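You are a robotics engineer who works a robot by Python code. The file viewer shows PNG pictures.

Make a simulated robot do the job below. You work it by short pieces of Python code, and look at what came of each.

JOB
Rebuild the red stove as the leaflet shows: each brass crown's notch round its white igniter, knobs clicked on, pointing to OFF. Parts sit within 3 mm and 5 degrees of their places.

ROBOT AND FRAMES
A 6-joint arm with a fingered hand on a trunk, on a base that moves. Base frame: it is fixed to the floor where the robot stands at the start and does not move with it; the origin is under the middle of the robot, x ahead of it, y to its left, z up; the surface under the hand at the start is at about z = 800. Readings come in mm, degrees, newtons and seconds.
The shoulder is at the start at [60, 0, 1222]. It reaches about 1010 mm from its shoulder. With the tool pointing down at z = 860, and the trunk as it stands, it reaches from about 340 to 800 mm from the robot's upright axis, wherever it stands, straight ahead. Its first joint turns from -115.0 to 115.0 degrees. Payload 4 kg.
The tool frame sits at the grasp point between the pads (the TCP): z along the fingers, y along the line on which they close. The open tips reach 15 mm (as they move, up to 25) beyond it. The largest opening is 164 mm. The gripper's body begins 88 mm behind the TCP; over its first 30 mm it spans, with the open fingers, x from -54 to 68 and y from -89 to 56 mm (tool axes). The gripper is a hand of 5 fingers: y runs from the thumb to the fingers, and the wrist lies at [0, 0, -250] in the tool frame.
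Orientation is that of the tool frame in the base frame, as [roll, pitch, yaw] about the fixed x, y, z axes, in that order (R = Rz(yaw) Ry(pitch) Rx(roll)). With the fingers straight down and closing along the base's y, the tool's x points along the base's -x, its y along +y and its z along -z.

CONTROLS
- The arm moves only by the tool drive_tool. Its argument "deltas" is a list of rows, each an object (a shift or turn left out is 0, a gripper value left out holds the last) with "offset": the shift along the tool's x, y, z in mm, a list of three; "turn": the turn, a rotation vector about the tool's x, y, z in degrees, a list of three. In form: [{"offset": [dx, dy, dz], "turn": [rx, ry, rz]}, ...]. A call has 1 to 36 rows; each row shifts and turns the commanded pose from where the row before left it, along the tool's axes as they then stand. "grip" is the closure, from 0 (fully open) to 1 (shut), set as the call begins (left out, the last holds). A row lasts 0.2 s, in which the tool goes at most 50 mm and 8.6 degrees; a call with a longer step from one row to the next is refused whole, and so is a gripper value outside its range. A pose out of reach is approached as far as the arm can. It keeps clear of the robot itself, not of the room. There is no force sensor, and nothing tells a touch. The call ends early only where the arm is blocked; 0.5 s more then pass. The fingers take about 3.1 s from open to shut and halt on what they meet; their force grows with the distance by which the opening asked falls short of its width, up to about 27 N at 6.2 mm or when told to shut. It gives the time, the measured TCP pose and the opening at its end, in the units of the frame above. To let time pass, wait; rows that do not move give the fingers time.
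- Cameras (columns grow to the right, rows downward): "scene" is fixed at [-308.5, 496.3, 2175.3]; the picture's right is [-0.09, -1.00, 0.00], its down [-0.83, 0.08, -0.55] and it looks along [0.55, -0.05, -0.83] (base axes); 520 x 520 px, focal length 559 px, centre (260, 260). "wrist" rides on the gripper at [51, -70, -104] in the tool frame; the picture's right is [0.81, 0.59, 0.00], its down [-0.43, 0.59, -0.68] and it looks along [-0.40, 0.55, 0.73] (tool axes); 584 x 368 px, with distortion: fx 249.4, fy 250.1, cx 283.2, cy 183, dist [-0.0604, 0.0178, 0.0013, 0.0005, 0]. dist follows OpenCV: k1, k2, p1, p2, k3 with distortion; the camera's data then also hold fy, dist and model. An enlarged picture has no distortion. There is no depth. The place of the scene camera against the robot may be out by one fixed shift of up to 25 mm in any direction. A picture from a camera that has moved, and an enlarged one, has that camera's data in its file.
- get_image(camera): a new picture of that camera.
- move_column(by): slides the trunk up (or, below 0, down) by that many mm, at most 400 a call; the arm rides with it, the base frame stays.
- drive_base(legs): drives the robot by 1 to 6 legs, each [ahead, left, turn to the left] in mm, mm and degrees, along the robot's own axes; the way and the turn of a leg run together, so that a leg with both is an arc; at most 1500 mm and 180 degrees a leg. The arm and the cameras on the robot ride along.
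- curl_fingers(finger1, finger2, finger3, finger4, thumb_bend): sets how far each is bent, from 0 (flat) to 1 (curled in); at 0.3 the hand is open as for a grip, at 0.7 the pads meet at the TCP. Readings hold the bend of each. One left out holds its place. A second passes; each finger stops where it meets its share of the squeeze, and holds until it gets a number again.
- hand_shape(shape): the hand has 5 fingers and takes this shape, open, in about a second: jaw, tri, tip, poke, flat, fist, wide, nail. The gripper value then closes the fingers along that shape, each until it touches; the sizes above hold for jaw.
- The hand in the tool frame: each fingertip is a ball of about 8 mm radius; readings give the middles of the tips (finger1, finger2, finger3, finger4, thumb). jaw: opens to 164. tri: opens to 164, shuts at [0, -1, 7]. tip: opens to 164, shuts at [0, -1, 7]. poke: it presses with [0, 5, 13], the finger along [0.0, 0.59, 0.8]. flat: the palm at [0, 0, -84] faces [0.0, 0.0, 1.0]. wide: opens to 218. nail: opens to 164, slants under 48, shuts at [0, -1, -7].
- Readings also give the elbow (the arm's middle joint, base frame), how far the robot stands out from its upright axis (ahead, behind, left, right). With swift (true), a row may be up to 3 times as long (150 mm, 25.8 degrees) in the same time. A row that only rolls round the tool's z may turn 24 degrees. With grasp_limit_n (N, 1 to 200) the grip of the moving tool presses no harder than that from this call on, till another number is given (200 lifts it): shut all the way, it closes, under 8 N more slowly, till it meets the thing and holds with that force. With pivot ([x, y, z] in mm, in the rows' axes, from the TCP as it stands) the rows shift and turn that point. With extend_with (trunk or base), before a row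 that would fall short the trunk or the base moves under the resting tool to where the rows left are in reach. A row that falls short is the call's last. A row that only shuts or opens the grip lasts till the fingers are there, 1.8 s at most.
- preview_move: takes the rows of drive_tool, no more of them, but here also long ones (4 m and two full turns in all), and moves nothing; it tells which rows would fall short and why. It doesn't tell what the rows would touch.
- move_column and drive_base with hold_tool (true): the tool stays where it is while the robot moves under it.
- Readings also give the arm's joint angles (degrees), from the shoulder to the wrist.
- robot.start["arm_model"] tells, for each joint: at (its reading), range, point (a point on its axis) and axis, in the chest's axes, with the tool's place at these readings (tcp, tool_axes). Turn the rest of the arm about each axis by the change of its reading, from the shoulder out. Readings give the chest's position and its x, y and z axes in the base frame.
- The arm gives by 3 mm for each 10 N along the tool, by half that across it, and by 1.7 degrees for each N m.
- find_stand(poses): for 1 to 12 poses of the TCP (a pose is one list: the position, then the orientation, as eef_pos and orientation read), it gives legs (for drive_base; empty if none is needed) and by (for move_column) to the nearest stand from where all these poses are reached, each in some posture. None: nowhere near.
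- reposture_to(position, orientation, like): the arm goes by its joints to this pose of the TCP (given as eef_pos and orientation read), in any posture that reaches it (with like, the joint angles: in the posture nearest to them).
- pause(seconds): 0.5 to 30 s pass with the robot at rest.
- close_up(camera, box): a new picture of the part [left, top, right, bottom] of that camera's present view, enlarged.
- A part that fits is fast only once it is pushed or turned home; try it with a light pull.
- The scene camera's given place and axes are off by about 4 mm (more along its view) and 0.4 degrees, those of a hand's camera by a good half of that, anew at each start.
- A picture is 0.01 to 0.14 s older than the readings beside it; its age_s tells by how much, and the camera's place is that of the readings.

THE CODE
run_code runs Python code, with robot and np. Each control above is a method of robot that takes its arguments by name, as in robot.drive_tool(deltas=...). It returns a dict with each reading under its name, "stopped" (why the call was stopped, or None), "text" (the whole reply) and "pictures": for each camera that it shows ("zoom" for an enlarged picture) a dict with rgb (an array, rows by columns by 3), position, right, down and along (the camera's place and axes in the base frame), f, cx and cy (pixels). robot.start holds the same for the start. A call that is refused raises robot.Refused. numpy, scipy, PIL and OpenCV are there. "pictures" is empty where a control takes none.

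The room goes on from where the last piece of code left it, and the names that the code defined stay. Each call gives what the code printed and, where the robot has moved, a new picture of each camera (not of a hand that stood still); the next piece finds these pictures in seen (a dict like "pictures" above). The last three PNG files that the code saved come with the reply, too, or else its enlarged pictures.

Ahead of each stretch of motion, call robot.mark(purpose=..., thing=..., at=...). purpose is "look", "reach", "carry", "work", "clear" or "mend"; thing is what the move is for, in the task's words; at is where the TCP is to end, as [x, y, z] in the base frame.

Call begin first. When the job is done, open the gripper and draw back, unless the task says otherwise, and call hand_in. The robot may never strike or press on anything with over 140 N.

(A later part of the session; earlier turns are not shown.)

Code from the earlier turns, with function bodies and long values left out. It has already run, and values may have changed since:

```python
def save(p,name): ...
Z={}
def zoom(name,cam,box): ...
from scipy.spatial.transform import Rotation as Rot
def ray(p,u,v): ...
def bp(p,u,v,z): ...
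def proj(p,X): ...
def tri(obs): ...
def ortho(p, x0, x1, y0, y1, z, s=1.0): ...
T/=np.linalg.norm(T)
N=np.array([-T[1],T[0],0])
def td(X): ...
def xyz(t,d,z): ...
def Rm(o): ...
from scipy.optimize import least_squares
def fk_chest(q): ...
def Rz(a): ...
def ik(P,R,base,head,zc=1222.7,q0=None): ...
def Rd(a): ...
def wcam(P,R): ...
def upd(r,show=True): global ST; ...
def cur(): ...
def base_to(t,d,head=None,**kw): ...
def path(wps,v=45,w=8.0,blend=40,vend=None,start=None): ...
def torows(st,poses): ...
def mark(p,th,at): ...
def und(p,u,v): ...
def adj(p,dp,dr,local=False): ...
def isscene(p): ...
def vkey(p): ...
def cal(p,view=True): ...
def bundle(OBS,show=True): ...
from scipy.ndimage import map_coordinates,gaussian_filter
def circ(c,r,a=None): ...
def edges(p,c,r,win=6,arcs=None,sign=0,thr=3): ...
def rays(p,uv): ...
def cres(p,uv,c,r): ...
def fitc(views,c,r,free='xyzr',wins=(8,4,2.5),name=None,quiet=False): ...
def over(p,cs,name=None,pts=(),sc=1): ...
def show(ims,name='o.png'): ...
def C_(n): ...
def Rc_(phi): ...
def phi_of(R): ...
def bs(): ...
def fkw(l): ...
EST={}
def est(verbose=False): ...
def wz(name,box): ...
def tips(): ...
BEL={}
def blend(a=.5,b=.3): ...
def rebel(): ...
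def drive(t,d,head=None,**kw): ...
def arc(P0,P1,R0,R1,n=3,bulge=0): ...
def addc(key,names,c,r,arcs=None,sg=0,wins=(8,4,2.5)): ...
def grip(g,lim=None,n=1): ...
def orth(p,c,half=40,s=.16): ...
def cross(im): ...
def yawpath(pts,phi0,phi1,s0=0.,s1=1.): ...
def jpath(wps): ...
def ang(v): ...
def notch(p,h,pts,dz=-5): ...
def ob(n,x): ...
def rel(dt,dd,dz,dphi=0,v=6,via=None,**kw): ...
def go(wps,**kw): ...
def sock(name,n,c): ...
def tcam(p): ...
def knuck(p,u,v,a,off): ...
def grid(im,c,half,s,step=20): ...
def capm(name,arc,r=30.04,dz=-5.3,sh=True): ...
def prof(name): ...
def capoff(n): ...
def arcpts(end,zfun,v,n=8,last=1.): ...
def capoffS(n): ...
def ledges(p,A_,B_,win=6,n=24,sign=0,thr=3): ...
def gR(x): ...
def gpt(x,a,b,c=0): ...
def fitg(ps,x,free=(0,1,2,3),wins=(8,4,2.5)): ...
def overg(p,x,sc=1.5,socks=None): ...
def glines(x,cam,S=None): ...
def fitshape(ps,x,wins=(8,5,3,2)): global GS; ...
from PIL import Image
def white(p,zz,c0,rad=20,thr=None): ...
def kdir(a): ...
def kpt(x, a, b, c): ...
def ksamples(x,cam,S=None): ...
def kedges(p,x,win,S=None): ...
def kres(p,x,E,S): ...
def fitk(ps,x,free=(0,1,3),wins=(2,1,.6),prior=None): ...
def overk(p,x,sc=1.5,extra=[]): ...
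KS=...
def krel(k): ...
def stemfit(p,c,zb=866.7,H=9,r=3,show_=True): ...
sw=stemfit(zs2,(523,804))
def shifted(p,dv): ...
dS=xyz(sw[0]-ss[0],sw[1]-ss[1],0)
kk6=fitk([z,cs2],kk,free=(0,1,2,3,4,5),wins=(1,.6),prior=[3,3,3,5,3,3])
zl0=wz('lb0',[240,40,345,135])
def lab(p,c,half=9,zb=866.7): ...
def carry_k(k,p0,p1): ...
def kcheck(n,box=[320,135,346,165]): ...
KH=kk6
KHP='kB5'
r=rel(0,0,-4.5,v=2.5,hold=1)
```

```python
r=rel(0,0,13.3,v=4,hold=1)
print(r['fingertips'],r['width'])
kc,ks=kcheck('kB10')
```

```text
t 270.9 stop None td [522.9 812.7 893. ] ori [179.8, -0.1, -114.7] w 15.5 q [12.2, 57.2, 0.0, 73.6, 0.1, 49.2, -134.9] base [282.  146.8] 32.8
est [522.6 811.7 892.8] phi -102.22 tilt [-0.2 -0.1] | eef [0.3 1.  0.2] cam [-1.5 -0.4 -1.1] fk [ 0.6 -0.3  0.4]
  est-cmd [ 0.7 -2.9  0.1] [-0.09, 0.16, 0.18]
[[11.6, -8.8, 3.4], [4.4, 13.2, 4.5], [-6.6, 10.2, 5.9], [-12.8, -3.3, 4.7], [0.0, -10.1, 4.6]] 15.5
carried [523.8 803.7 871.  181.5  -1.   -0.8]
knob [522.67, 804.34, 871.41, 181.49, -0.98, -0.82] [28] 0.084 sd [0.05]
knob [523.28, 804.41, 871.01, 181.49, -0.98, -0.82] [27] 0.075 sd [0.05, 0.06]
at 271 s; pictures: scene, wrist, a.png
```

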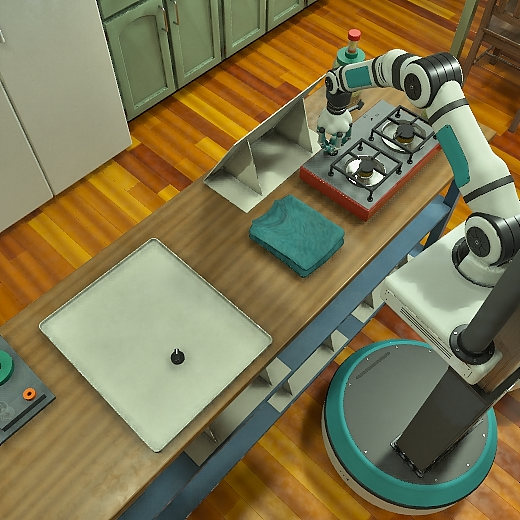

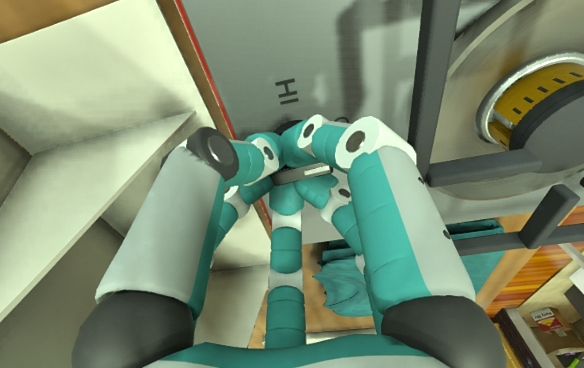

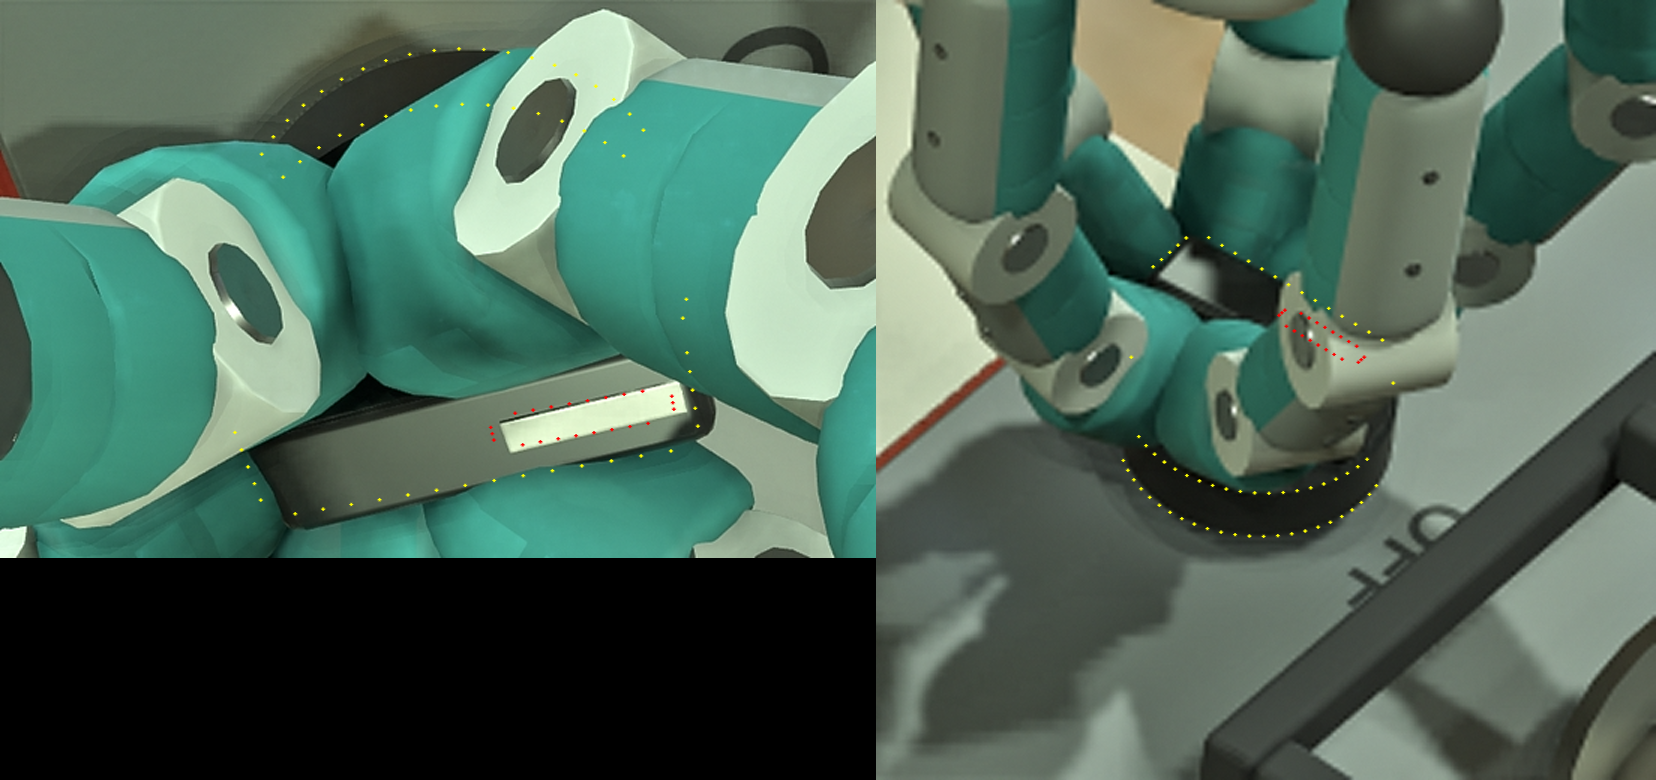

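```python
def markyaw(p,k):
    """direction of the white mark's long edges on the plane of the ridge top"""
    c=kpt(k,0,8.5,KS[8]);im=orth(p,(c@T,c@N,c[2]),12,.04).astype(float).min(2);im=gaussian_filter(im,1)
    hi=np.percentile(im[250:350,270:330],70);out=[]
    rows=range(170,430,6);L=[];R_=[]
    for v in rows:
        pr=im[v,200:400];g=np.gradient(gaussian_filter(pr,1.5));i=g.argmax();j=g.argmin()
        if 55<j-i<100 and g[i]>2 and g[j]<-2: L.append((v,i));R_.append((v,j))
    for E in(L,R_):
        E=np.array(E,float);s=least_squares(lambda y:E[:,1]-y[0]*(E[:,0]-300)-y[1],[0,E[:,1].mean()],loss='cauchy',f_scale=1);out.append(180+np.degrees(np.arctan(s.x[0])))
    return np.round(out,1),len(L),im
ims=[]
for n in ['kB6','kB7','kB8','kB9','kB10']:
    kc=carry_k(KH,Z[KHP],Z[n]);y,m,im=markyaw(cal(Z[n]),kc);print(n,y,m);ims.append(np.dstack([im]*3).astype('uint8')[100:500,150:450])
show(ims,'a.png')
print(td(BEL['P']))
```

```text
kB6 [183.1 183.1] 16
kB7 [183.3 183.3] 18
Traceback (most recent call last):
  File "code130", line 14, in <module>
    kc=carry_k(KH,Z[KHP],Z[n]);y,m,im=markyaw(cal(Z[n]),kc);print(n,y,m);ims.append(np.dstack([im]*3).astype('uint8')[100:500,150:450])
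                                      ~~~~~~~^^^^^^^^^^^^^^
  File "code130", line 10, in markyaw
    E=np.array(E,float);s=least_squares(lambda y:E[:,1]-y[0]*(E[:,0]-300)-y[1],[0,E[:,1].mean()],loss='cauchy',f_scale=1);out.append(180+np.degrees(np.arctan(s.x[0])))
                                                                                  ~^^^^^
IndexError: too many indices for array: array is 1-dimensional, but 2 were indexed
at 271 s; pictures: none, as the robot has not moved
```

```python
def markyaw(p,k):
    c=kpt(k,0,8.5,KS[8]);im0=orth(p,(c@T,c@N,c[2]),12,.04);im=gaussian_filter(im0.astype(float).min(2),1);out=[]
    L=[];R_=[]
    for v in range(170,430,4):
        g=np.gradient(gaussian_filter(im[v,210:390],1.5));sc=np.array([[g[i]-g[j] if 62<j-i<92 else -9 for j in range(180)] for i in range(0,118)]);i,j=np.unravel_index(sc.argmax(),sc.shape)
        if g[i]>1.2 and g[j]<-1.2: L.append((v,i));R_.append((v,j))
    if len(L)<5: return None,0,im0
    for E in(L,R_):
        E=np.array(E,float);s=least_squares(lambda y:E[:,1]-y[0]*(E[:,0]-300)-y[1],[0,np.median(E[:,1])],loss='cauchy',f_scale=1);out.append(180+np.degrees(np.arctan(s.x[0])))
    return np.round(out,1),len(L),im0
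ims=[]
for n in ['kB5','kB6','kB7','kB8','kB9','kB10']:
    kc=carry_k(KH,Z[KHP],Z[n]);y,m,im=markyaw(cal(Z[n]),kc);print(n,y,m);ims.append(im[:,150:450])
show(ims,'a.png')
print(td(BEL['P']))
show([orth(zl0,(sw[0],sw[1],866.7),50,.12),orth(cal(Z['stR1']),(733.1,805.7,866.7),50,.12)],'b.png')
```

```text
kB5 [180.  180.2] 65
kB6 [183.1 183.3] 65
kB7 [183.4 183.3] 65
kB8 [183.6 183.6] 65
kB9 [183.8 183.6] 65
kB10 [185.4 185.4] 65
[521.9 814.6 892.7]
at 271 s; pictures: a.png, b.png
```

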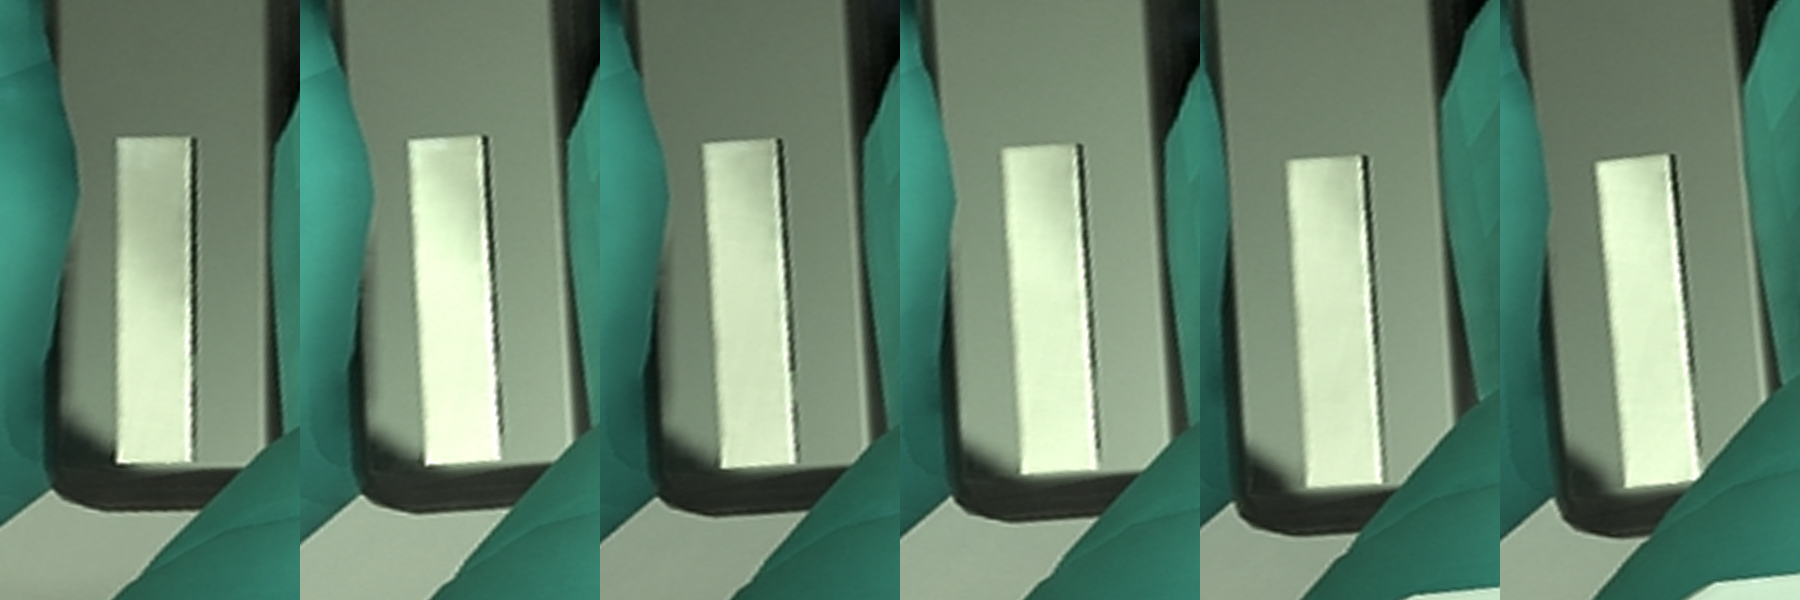

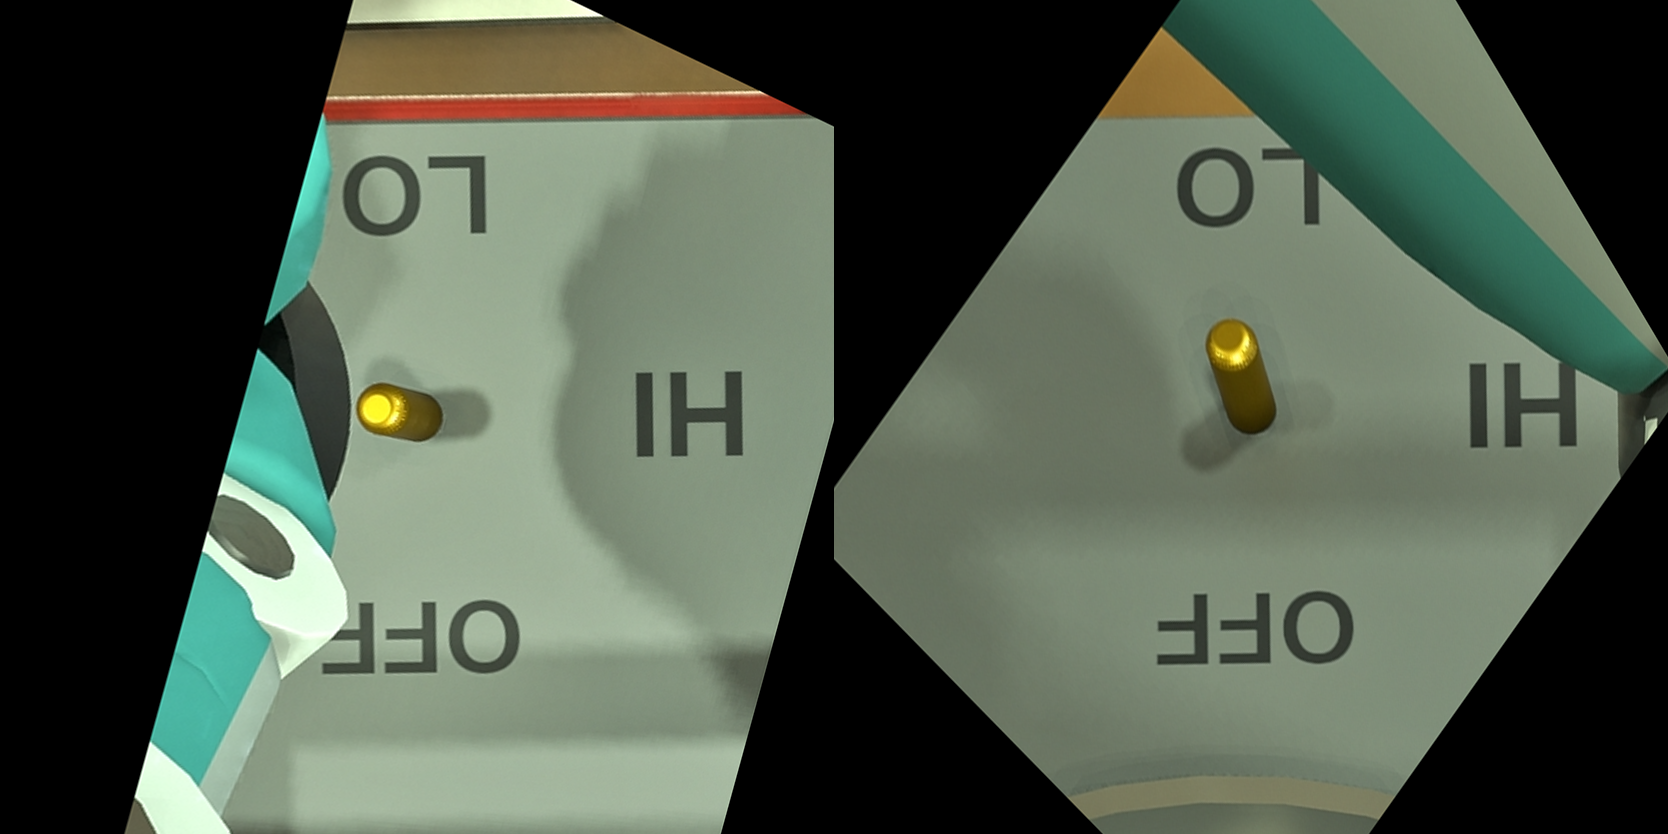

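```python
print(list(Z.keys()))
import glob,os
print(sorted(glob.glob('*.png'),key=os.path.getmtime)[:150])
```

```text
['cr1', 'cr2', 'mid', 'b1', 'b2', 'g1', 's1', 's2', 'w1', 'f1', 'f2', 'f3', 'h', 'wa', 'wb', 'wc', 'v1_bL', 'v1_crL', 'v1_mid', 'v1_bS', 'v1_crS', 'v1_g', 'lf300_215', 'lf290_170', 'lf335_170', 'lf330_125', 'lf380_130', 'lf370_85', 'lf420_80', 'lf345_205', 'lf410_115', 'v2_st', 's3', 's4', 'v3_bL', 'v3_mid', 'v3_crS', 's5', 's6', 's7', 'v4_bL', 'm1', 'm2', 'm3', 'm4', 'm5', 'm6', 'm7', 'v5_bL', 'm8', 'v6_bL', 'm9', 'v6_b2', 'v7_bL', 'm10', 'v8_bL', 'm11', 'v9_bL', 'm12', 'v10', 'm13', 'v10a', 'v10b', 'v10c', 's8', 'v11', 'm14', 'v12', 'm15', 'v13', 'm16', 't_bS', 't_crS', 't_capL', 't_capS', 't_crL', 'v13a', 'v13b', 'v13c', 'v14', 'v15', 'v16', 'v17', 'm17', 'v18', 'm18', 'v19', 'm19', 'v20', 'm20', 'v20a', 'v20b', 'v20c', 'v21', 'v21bk', 'v21a', 'v21b', 'v21c', 'v22', 'v23', 'v23bk', 'v24', 'm24', 'v24r', 'v24i', 'v25', 'v25r', 'v25i', 'm25', 'v26', 'm26', 'v27', 'm27', 'v28', 'v29', 'v30', 'v31', 'v31r', 'm31', 'v31a', 'v31b', 'v32', 'v32r', 'm32', 'v33', 'm33', 'v34', 'm34', 't_g', 't_gL', 't_gR', 'v35', 'v36', 'm36', 'v36k', 'v36k2', 'v37', 'v38', 'v38r', 'm38', 'd1', 'd2', 'v39', 'v40', 'm40', 'd3', 'd4', 'v41', 'v42', 'v43', 'v44', 'v45', 'v46', 'v47', 'v48', 'v49', 'v49r', 'm49', 'v50', 'v50r', 'mv50', 'v51', 'v51r', 'mv51', 'v52', 'm52', 'v52k', 'v53', 'v54', 'v55', 'v56', 'v56r', 'mv56', 'd5', 'kA', 'kB', 'v57', 'v57k', 'v58', 'v59', 'v60', 'v61', 'v61k', 'm61', 'v62', 'v63', 'v64', 'v65', 'v66', 'v66r', 'mv66', 'v67', 'v67r', 'mv67', 'v68', 'v68r', 'mv68', 'v69', 'm69', 'v70', 'w70', 'v71', 'v72', 'v73', 'm73', 'g1h', 'g1a', 'g1b', 'g1s', 'g1d', 'g1e', 'g2h', 'bk5', 'L5', 'g2i', 'bk6', 'g2j', 'g2k', 'g2m', 'stR1', 'g2n', 'g2a', 'g2b', 'g2s',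 'g2o', 'g2p', 'kBw', 'kB1', 'gr', 'kA1', 'kB2', 'kB3', 'kBs', 'kB4', 'kB5', 'stL1', 'stL2', 'stL3', 'lb0', 'kB6', 'lb1', 'stL4', 'kB7', 'kB7s', 'kB8', 'kB8s', 'kB9', 'kB9s', 'kB10', 'kB10s']
['leaf.png', 'o.png', 'sc.png', 'wr.png', 'c.png', 'a.png', 'b.png']
at 271 s; pictures: none, as the robot has not moved
```

View leaf.png

```text
The path leaf.png is not an absolute path, it should start with `/`. Maybe you meant /leaf.png?
```

```python
print(os.getcwd())
Image.open('leaf.png').save('a.png')
ks_=['lf300_215','lf290_170','lf335_170','lf330_125','lf380_130','lf370_85','lf420_80','lf345_205','lf410_115']
show([Z[k]['rgb'] for k in ks_[:3]],'b.png');show([Z[k]['rgb'] for k in ks_[3:6]],'c.png')
```

```text
/workdir/runs/start0
at 271 s; pictures: a.png, b.png, c.png
```

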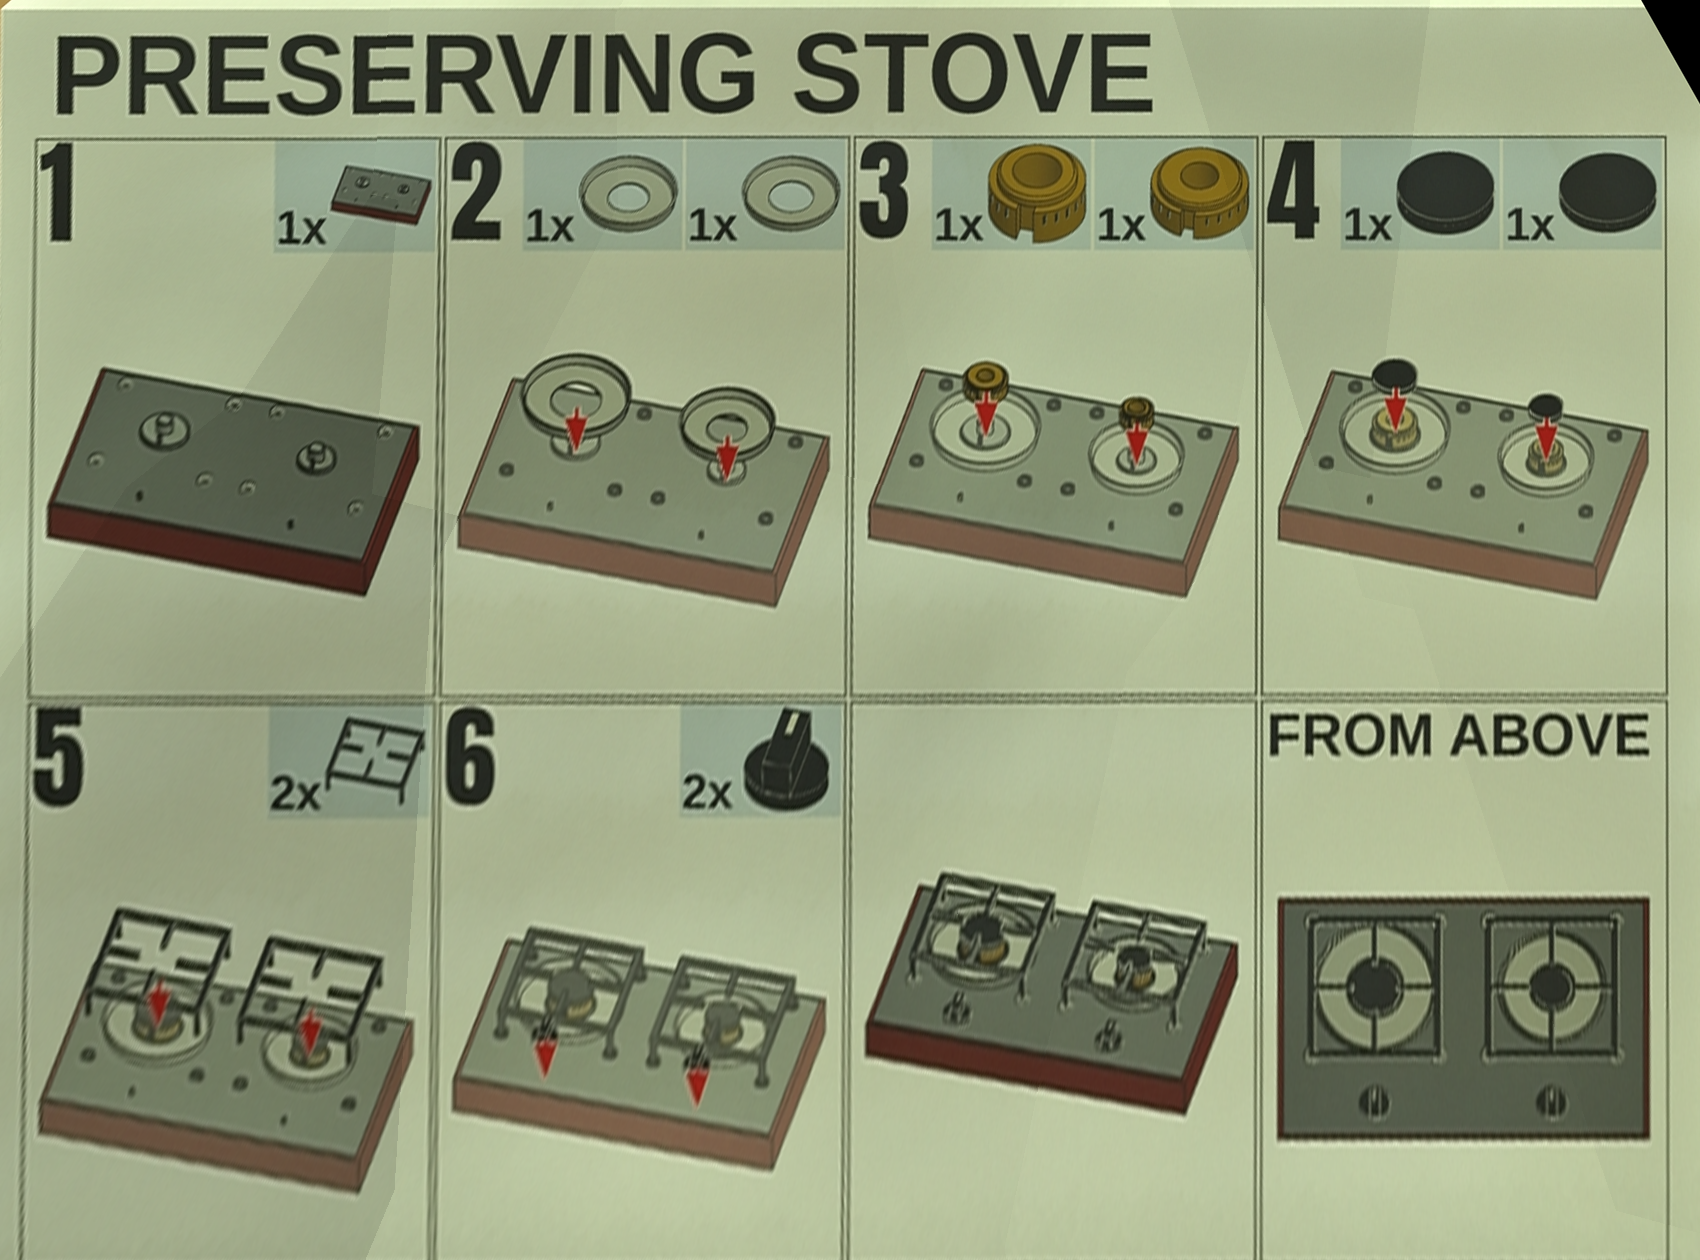

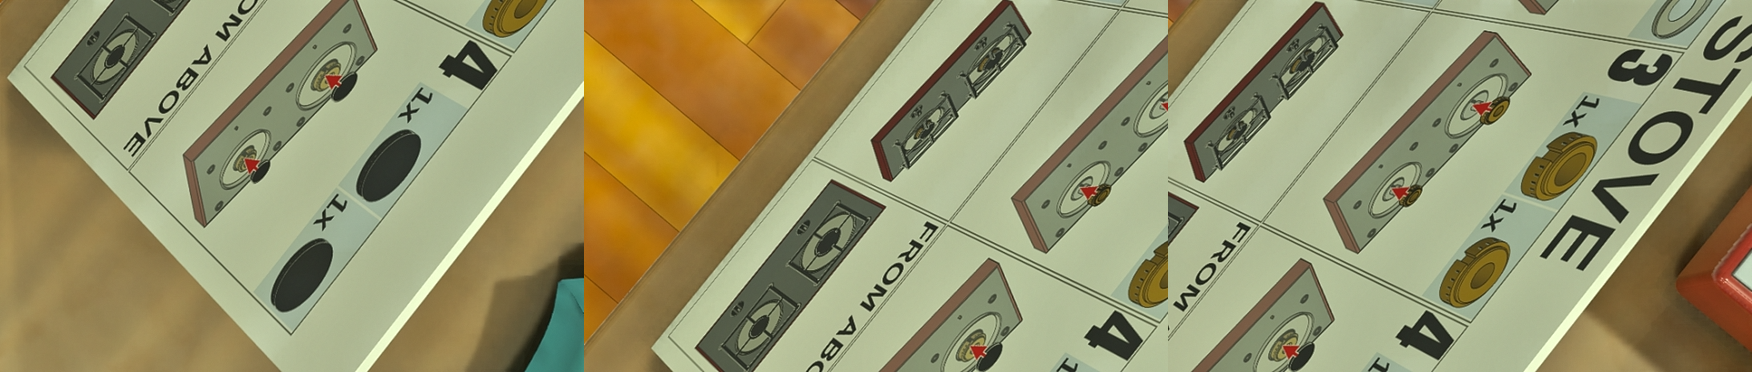

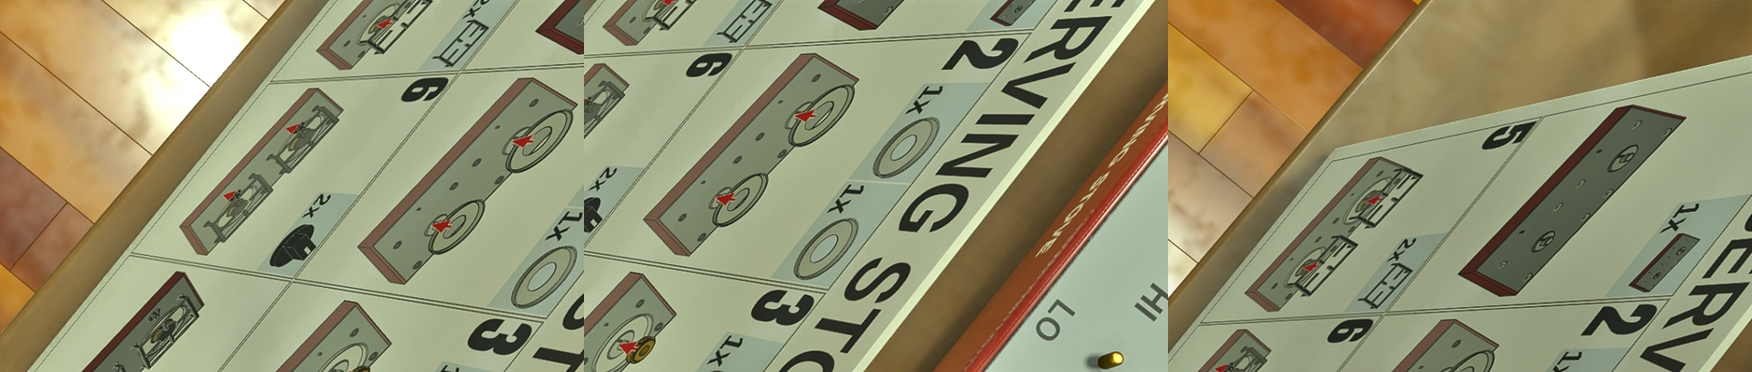

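```python
LOG=[]
def kz(n,box=[320,135,346,165],z0=870.):
    zoom(n+'s','scene',box);cs2=shifted(C_(n+'s'),dS);x=np.r_[sw[:2],z0,181,0,0]
    # bottom rim only
    c=xyz(*x[:3]);cam=np.array(cs2['position']);a0=np.degrees(np.arctan2(cam[1]-c[1],cam[0]-c[0]))
    for win in(22,10,5,3):
        e=edges(cs2,xyz(*x[:3]),KS[0],win,[(a0-55,a0+55)],1)
        s=least_squares(lambda y:cres(cs2,e,xyz(x[0],x[1],y[0]),KS[0]),[x[2]],loss='cauchy',f_scale=.3);x[2]=s.x[0]
    s=least_squares(lambda y:cres(cs2,e,xyz(y[0],y[1],x[2]),KS[0]),x[:2],loss='cauchy',f_scale=.3)
    return x[2],s.x-sw[:2],cs2
def kstep(n,dt,dd,dz,dphi=0,box=[320,135,346,165],v=3,**kw):
    r=rel(dt,dd,dz,dphi=dphi,v=v,**kw);z=wz(n,[255,113,335,190]);kc=carry_k(KH,Z[KHP],Z[n]);h,o,cs2=kz(n,box,kc[2]);y,m,im=markyaw(z,kc)
    LOG.append((n,BEL['P'][2],EST['P'][2],h));print('>>',n,'cmd %.1f hand %.1f knob %.2f'%LOG[-1][1:],o.round(2),'yaw',y,'w',r['width']);return h
mark('mend','first knob',xyz(521.8,811.5,889))
print(kz('kB10',z0=871.3)[:2])
kstep('p1',.1,-.3,-1,dphi=-3.8)
for i in range(2,6): kstep('p%d'%i,0,0,-1)
show([Z[n+'s']['rgb'] for n in ['p1','p3','p5']],'a.png')
```

```text
(np.float64(871.4572499455315), array([ 0., -0.]))
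t 271.6 stop None td [521.9 811.7 893.2] ori [179.8, -0.3, -118.4] w 15.0 q [12.2, 57.3, 0.0, 73.6, 0.1, 49.3, -131.1] base [282.1 146.7] 32.8
est [522.6 811.2 892.3] phi -105.99 tilt [-0.2 -0.3] | eef [-0.8  0.5  0.9] cam [ 0.   0.7 -0.5] fk [ 0.4 -0.6 -0.2]
  est-cmd [ 0.6 -3.1  0.6] [-0.3, 0.15, 0.21]
>> p1 cmd 891.7 hand 892.3 knob 869.74 [ 0.3 -0.1] yaw [181.4 181.5] w 15.0
t 272.2 stop None td [522.7 813.7 892.2] ori [179.8, -0.3, -118.4] w 15.0 q [12.2, 57.5, 0.0, 73.3, 0.1, 49.3, -131.2] base [282.1 146.7] 32.8
est [522.7 812.4 891.6] phi -105.95 tilt [-0.2 -0.3] | eef [0.1 1.3 0.6] cam [-1.1 -0.3 -0.7] fk [ 0.5 -0.5  0. ]
  est-cmd [ 0.7 -1.9  0.9] [-0.25, 0.17, 0.25]
>> p2 cmd 890.7 hand 891.6 knob 869.20 [ 0.2 -0.1] yaw [181.5 181.6] w 15.0
t 272.9 stop None td [522.7 813.5 891.9] ori [179.8, -0.3, -118.4] w 15.0 q [12.2, 57.5, 0.0, 73.4, 0.1, 49.2, -131.2] base [282.1 146.7] 32.8
est [522.5 812.1 891.2] phi -105.94 tilt [-0.2 -0.2] | eef [0.2 1.4 0.7] cam [-1.1 -0.3 -0.7] fk [ 0.5 -0.5 -0. ]
  est-cmd [ 0.5 -2.2  1.5] [-0.24, 0.16, 0.26]
>> p3 cmd 889.7 hand 891.2 knob 868.99 [ 0.2 -0.1] yaw [181.2 181.3] w 15.0
t 273.6 stop None td [522.3 813.2 890.6] ori [179.8, -0.3, -118.4] w 14.9 q [12.1, 57.6, 0.0, 73.3, 0.1, 49.2, -131.1] base [282.1 146.7] 32.8
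est [522.2 812.1 890.8] phi -105.94 tilt [-0.1 -0.2] | eef [ 0.1  1.1 -0.2] cam [-0.2 -1.2  0.4] fk [ 0.   0.  -0.1]
  est-cmd [ 0.2 -2.2  2.1] [-0.25, 0.13, 0.26]
>> p4 cmd 888.7 hand 890.8 knob 868.40 [-0.2  0.1] yaw [181.4 181.6] w 14.9
t 273.9 stop None td [522.3 813.1 890.5] ori [179.7, -0.2, -118.4] w 15.6 q [12.2, 57.7, 0.0, 73.3, 0.2, 49.2, -131.2] base [282.1 146.7] 32.8
est [522.4 811.7 890.3] phi -105.96 tilt [-0.2 -0.2] | eef [-0.1  1.4  0.2] cam [-0.4 -0.8  0.9] fk [ 0.2 -0.3 -0.5]
  est-cmd [ 0.4 -2.6  2.6] [-0.25, 0.22, 0.24]
>> p5 cmd 887.7 hand 890.3 knob 868.39 [-0.1  0.1] yaw [181.4 181.7] w 15.6
at 274 s; pictures: scene, wrist, a.png
```

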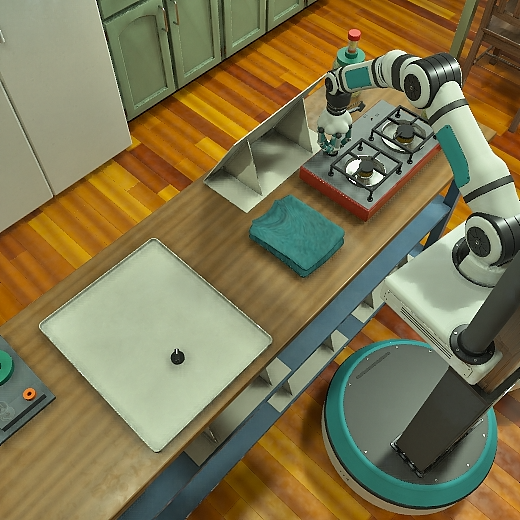

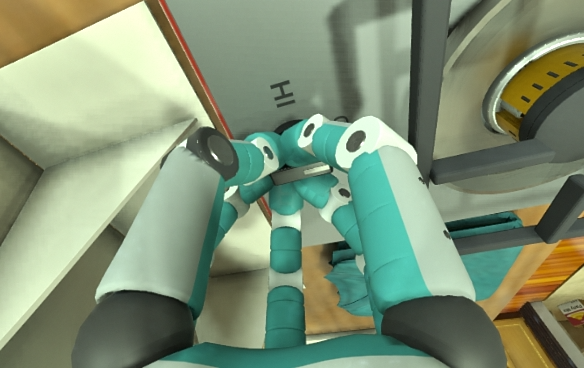

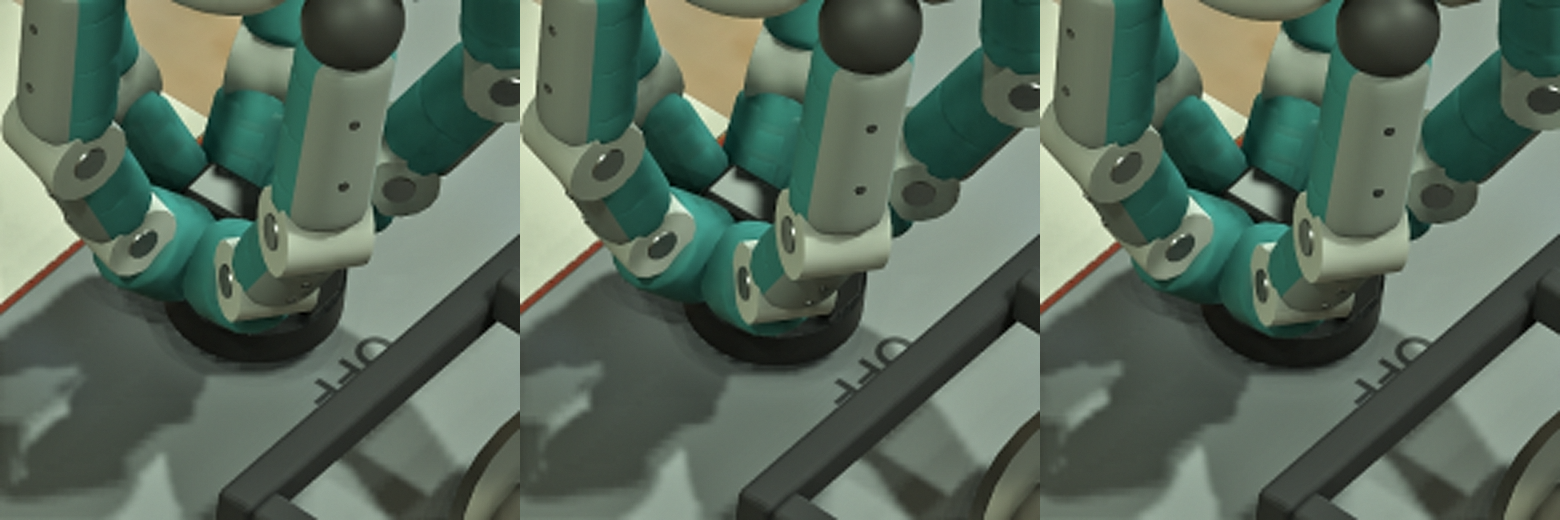

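```python
mark('work','first knob',xyz(521.8,811.5,889))
kstep('p6',0,0,-4.2,hold=1)
kstep('p7',0,0,6.8)
kstep('p8',0,0,.9)
show([Z[n+'s']['rgb'] for n in ['p6','p7','p8']],'a.png')
```

```text
t 274.6 stop None td [522.4 813.2 890.3] ori [179.8, -0.2, -118.4] w 15.8 q [12.2, 58.0, 0.0, 72.9, 0.2, 49.3, -131.3] base [282.1 146.7] 32.8
est [522.  812.6 890.6] phi -105.93 tilt [-0.2 -0.2] | eef [ 0.5  0.6 -0.3] cam [ 0.1 -1.8  0.3] fk [-0.3  0.6  0. ]
  est-cmd [-0.  -1.7  7.1] [-0.18, 0.18, 0.27]
>> p6 cmd 883.5 hand 890.6 knob 868.44 [-0.1  0.1] yaw [181.5 181.6] w 15.8
t 275.4 stop None td [522.4 813.2 890.4] ori [179.7, -0.2, -118.4] w 15.8 q [12.2, 57.6, 0.0, 73.3, 0.3, 49.3, -131.4] base [282.1 146.7] 32.8
est [521.2 812.3 890.8] phi -105.91 tilt [-0.3 -0.3] | eef [ 1.2  0.9 -0.4] cam [ 1.  -1.5  0.4] fk [-1.1  0.3  0. ]
  est-cmd [-0.8 -2.   0.5] [-0.25, 0.27, 0.29]
>> p7 cmd 890.3 hand 890.8 knob 868.42 [-0.1  0.1] yaw [181.6 181.8] w 15.8
t 275.7 stop None td [522.6 813.2 890.5] ori [179.6, -0.2, -118.4] w 15.7 q [12.3, 57.6, 0.0, 73.3, 0.3, 49.3, -131.4] base [282.1 146.9] 32.8
est [521.9 812.5 890.3] phi -105.92 tilt [-0.4 -0.2] | eef [0.7 0.7 0.2] cam [ 0.6 -0.6 -0.9] fk [-0.6 -0.   0.3]
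  est-cmd [-0.1 -1.8 -0.9] [-0.24, 0.36, 0.28]
>> p8 cmd 891.2 hand 890.3 knob 868.42 [-0.1  0.1] yaw [181.6 181.8] w 15.7
at 276 s; pictures: scene, wrist, a.png
```

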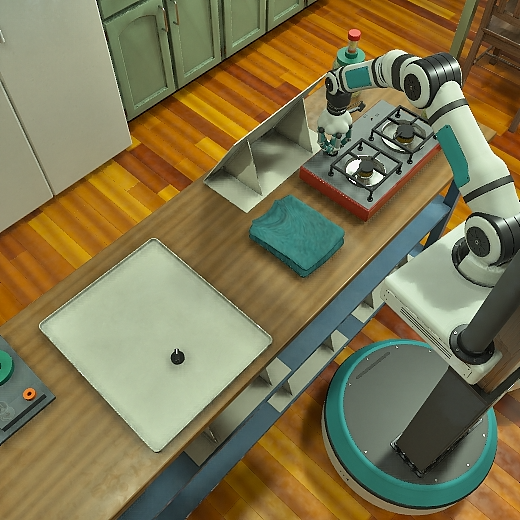

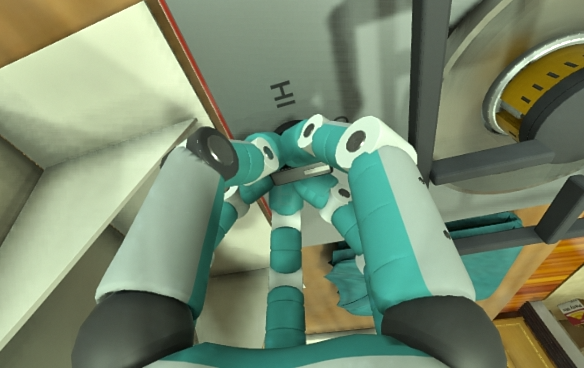

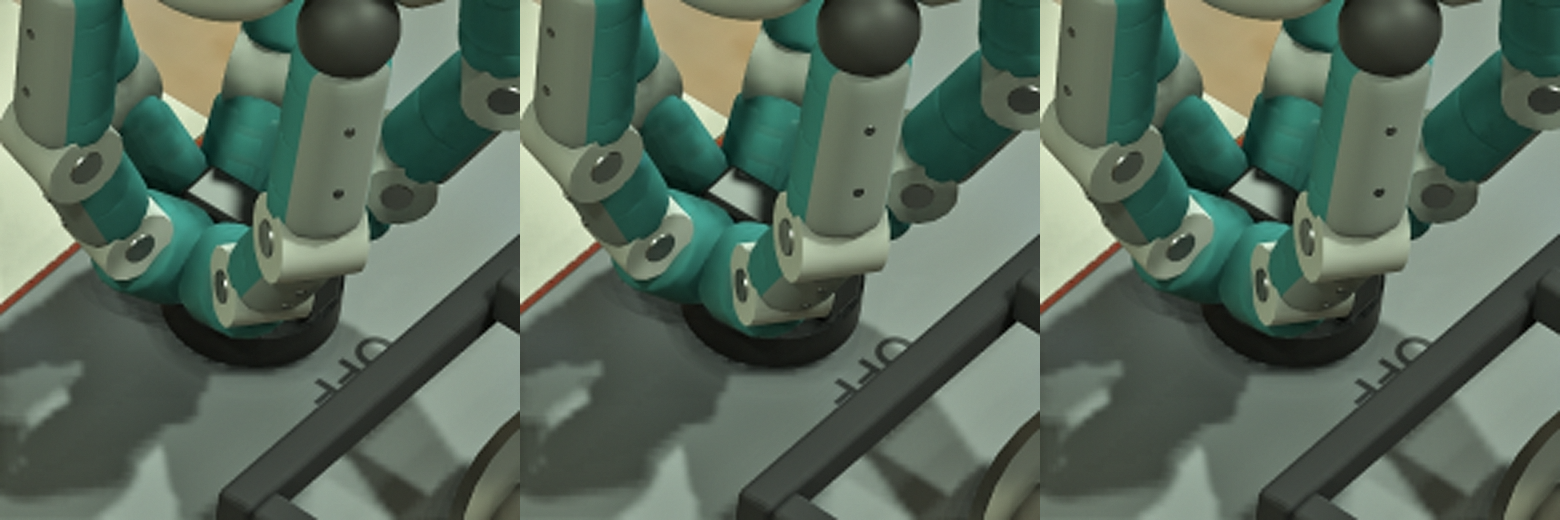

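```python
h=kstep('p9',0,0,.8,hold=1)
if h<868.8: h=kstep('p10',0,0,.8,hold=1)
```

```text
t 276.2 stop None td [522.6 813.1 890.7] ori [179.6, -0.2, -118.4] w 15.6 q [12.3, 57.5, 0.0, 73.4, 0.4, 49.2, -131.5] base [282.1 146.7] 32.8
est [521.9 812.6 890.6] phi -105.91 tilt [-0.4 -0.2] | eef [0.7 0.6 0.1] cam [ 0.6 -0.8 -0.9] fk [-0.7  0.1  0.4]
  est-cmd [-0.1 -1.7 -1.4] [-0.2, 0.37, 0.29]
>> p9 cmd 892.0 hand 890.6 knob 868.48 [-0.1  0. ] yaw [181.8 182.1] w 15.6
t 276.7 stop None td [522.6 813.1 890.7] ori [179.6, -0.2, -118.4] w 15.6 q [12.3, 57.4, 0.0, 73.5, 0.4, 49.1, -131.4] base [282.1 146.7] 32.8
est [523.1 812.8 890.5] phi -105.94 tilt [-0.4 -0.2] | eef [-0.4  0.3  0.2] cam [-0.5 -0.9 -0.9] fk [0.5 0.3 0.3]
  est-cmd [ 1.1 -1.5 -2.3] [-0.16, 0.36, 0.26]
>> p10 cmd 892.8 hand 890.5 knob 868.51 [-0.  0.] yaw [181.8 182.1] w 15.6
at 277 s; pictures: scene, wrist, 613_zoom.png, 616_zoom.png, 617_zoom.png
```

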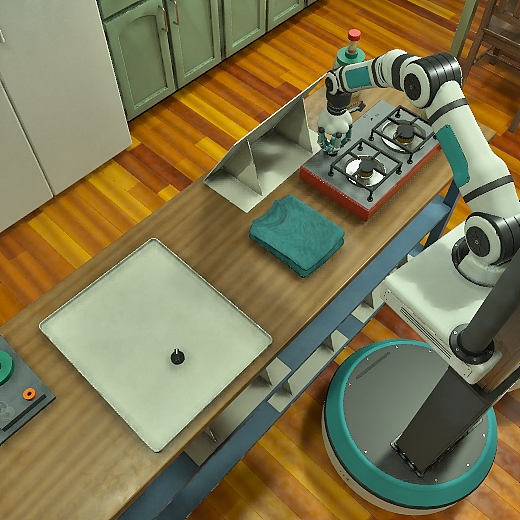

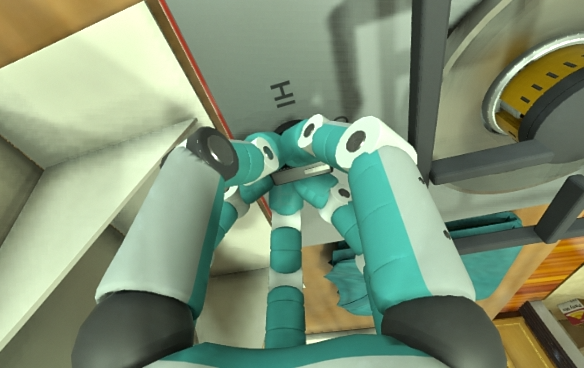

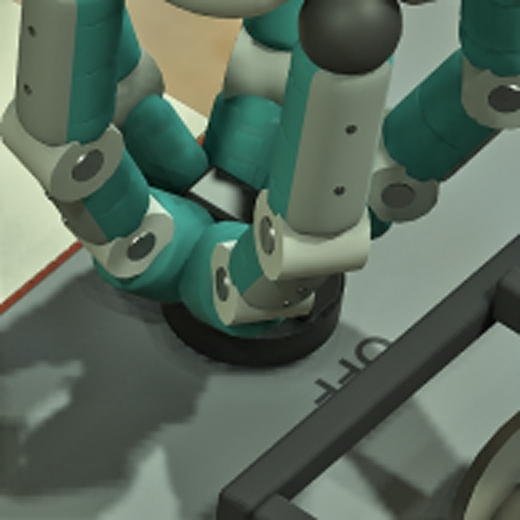

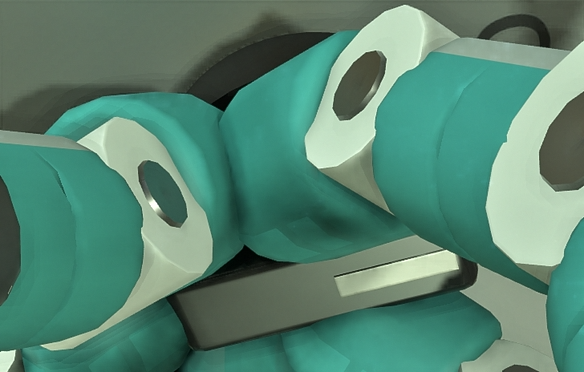

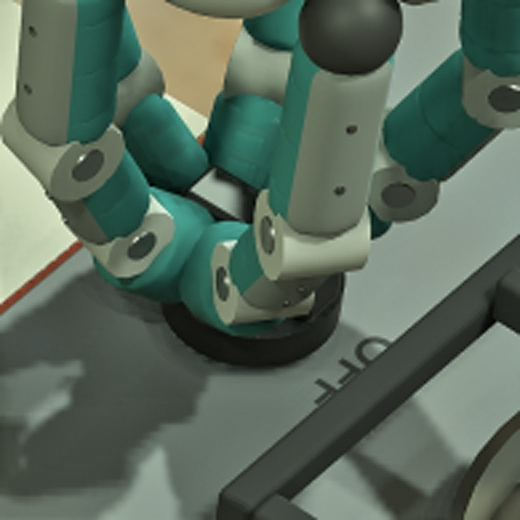

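```python
r=rel(0,0,-2.8,v=3)
mark('clear','first knob',xyz(522,812,950))
r=grip(1-42/218)
z=wz('kB11',[245,113,335,195]);k=fitk([z],np.r_[sw[:2],868.5,181.5,0,0],free=(0,1,2,3),wins=(2.5,1.5,1,.6));k6=fitk([z],k,free=(0,1,2,3,4,5),wins=(1,.6))
print(markyaw(z,k)[:2]);h,o,cs2=kz('kB11',z0=868.5);print(h,o)
show([overk(z,k,1.5),overk(cs2,np.r_[sw[:2],h,k[3],0,0],1.2)],'a.png')
```

```text
t 277.4 stop None td [522.6 813.1 890.6] ori [179.7, -0.1, -118.4] w 15.6 q [12.3, 57.5, 0.0, 73.4, 0.3, 49.2, -131.4] base [282.1 146.7] 32.8
est [523.  812.4 890.4] phi -105.92 tilt [-0.3 -0.1] | eef [-0.5  0.6  0.2] cam [-0.5 -0.6 -0.8] fk [ 0.5 -0.   0.3]
  est-cmd [ 1.  -1.9  0.4] [-0.14, 0.32, 0.29]
t 279.1 stop None td [522.4 812.8 891.3] ori [179.8, -0.2, -118.4] w 43.0 q [12.2, 57.7, 0.0, 73.2, 0.1, 49.3, -131.2] base [282.1 146.7] 32.8
[0.59, 0.59, 0.59, 0.6, 0.6] [[28.9, -10.5, 6.7], [16.3, 23.1, 6.2], [-17.0, 23.7, 6.7], [-28.2, -8.6, 7.2], [0.1, -29.0, 7.3]]
est [523.  811.5 890.3] phi -105.92 tilt [-0.1 -0.3] | eef [-0.6  1.3  1. ] cam [ 0.7 -0.8 -1. ] fk [-0.1 -0.2  0. ]
knob [523.03, 802.91, 869.25, 183.5, 0.0, 0.0] [41] 0.081 sd [0.14, 0.04, 0.19, 0.44]
knob [523.6, 803.14, 869.01, 182.74, 0.58, -2.61] [43] 0.055 sd [0.25, 0.25, 0.25, 0.68, 0.57, 0.51]
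(array([182. , 181.6]), 65)
868.3810284755539 [-0.  0.]
at 279 s; pictures: scene, wrist, a.png
```

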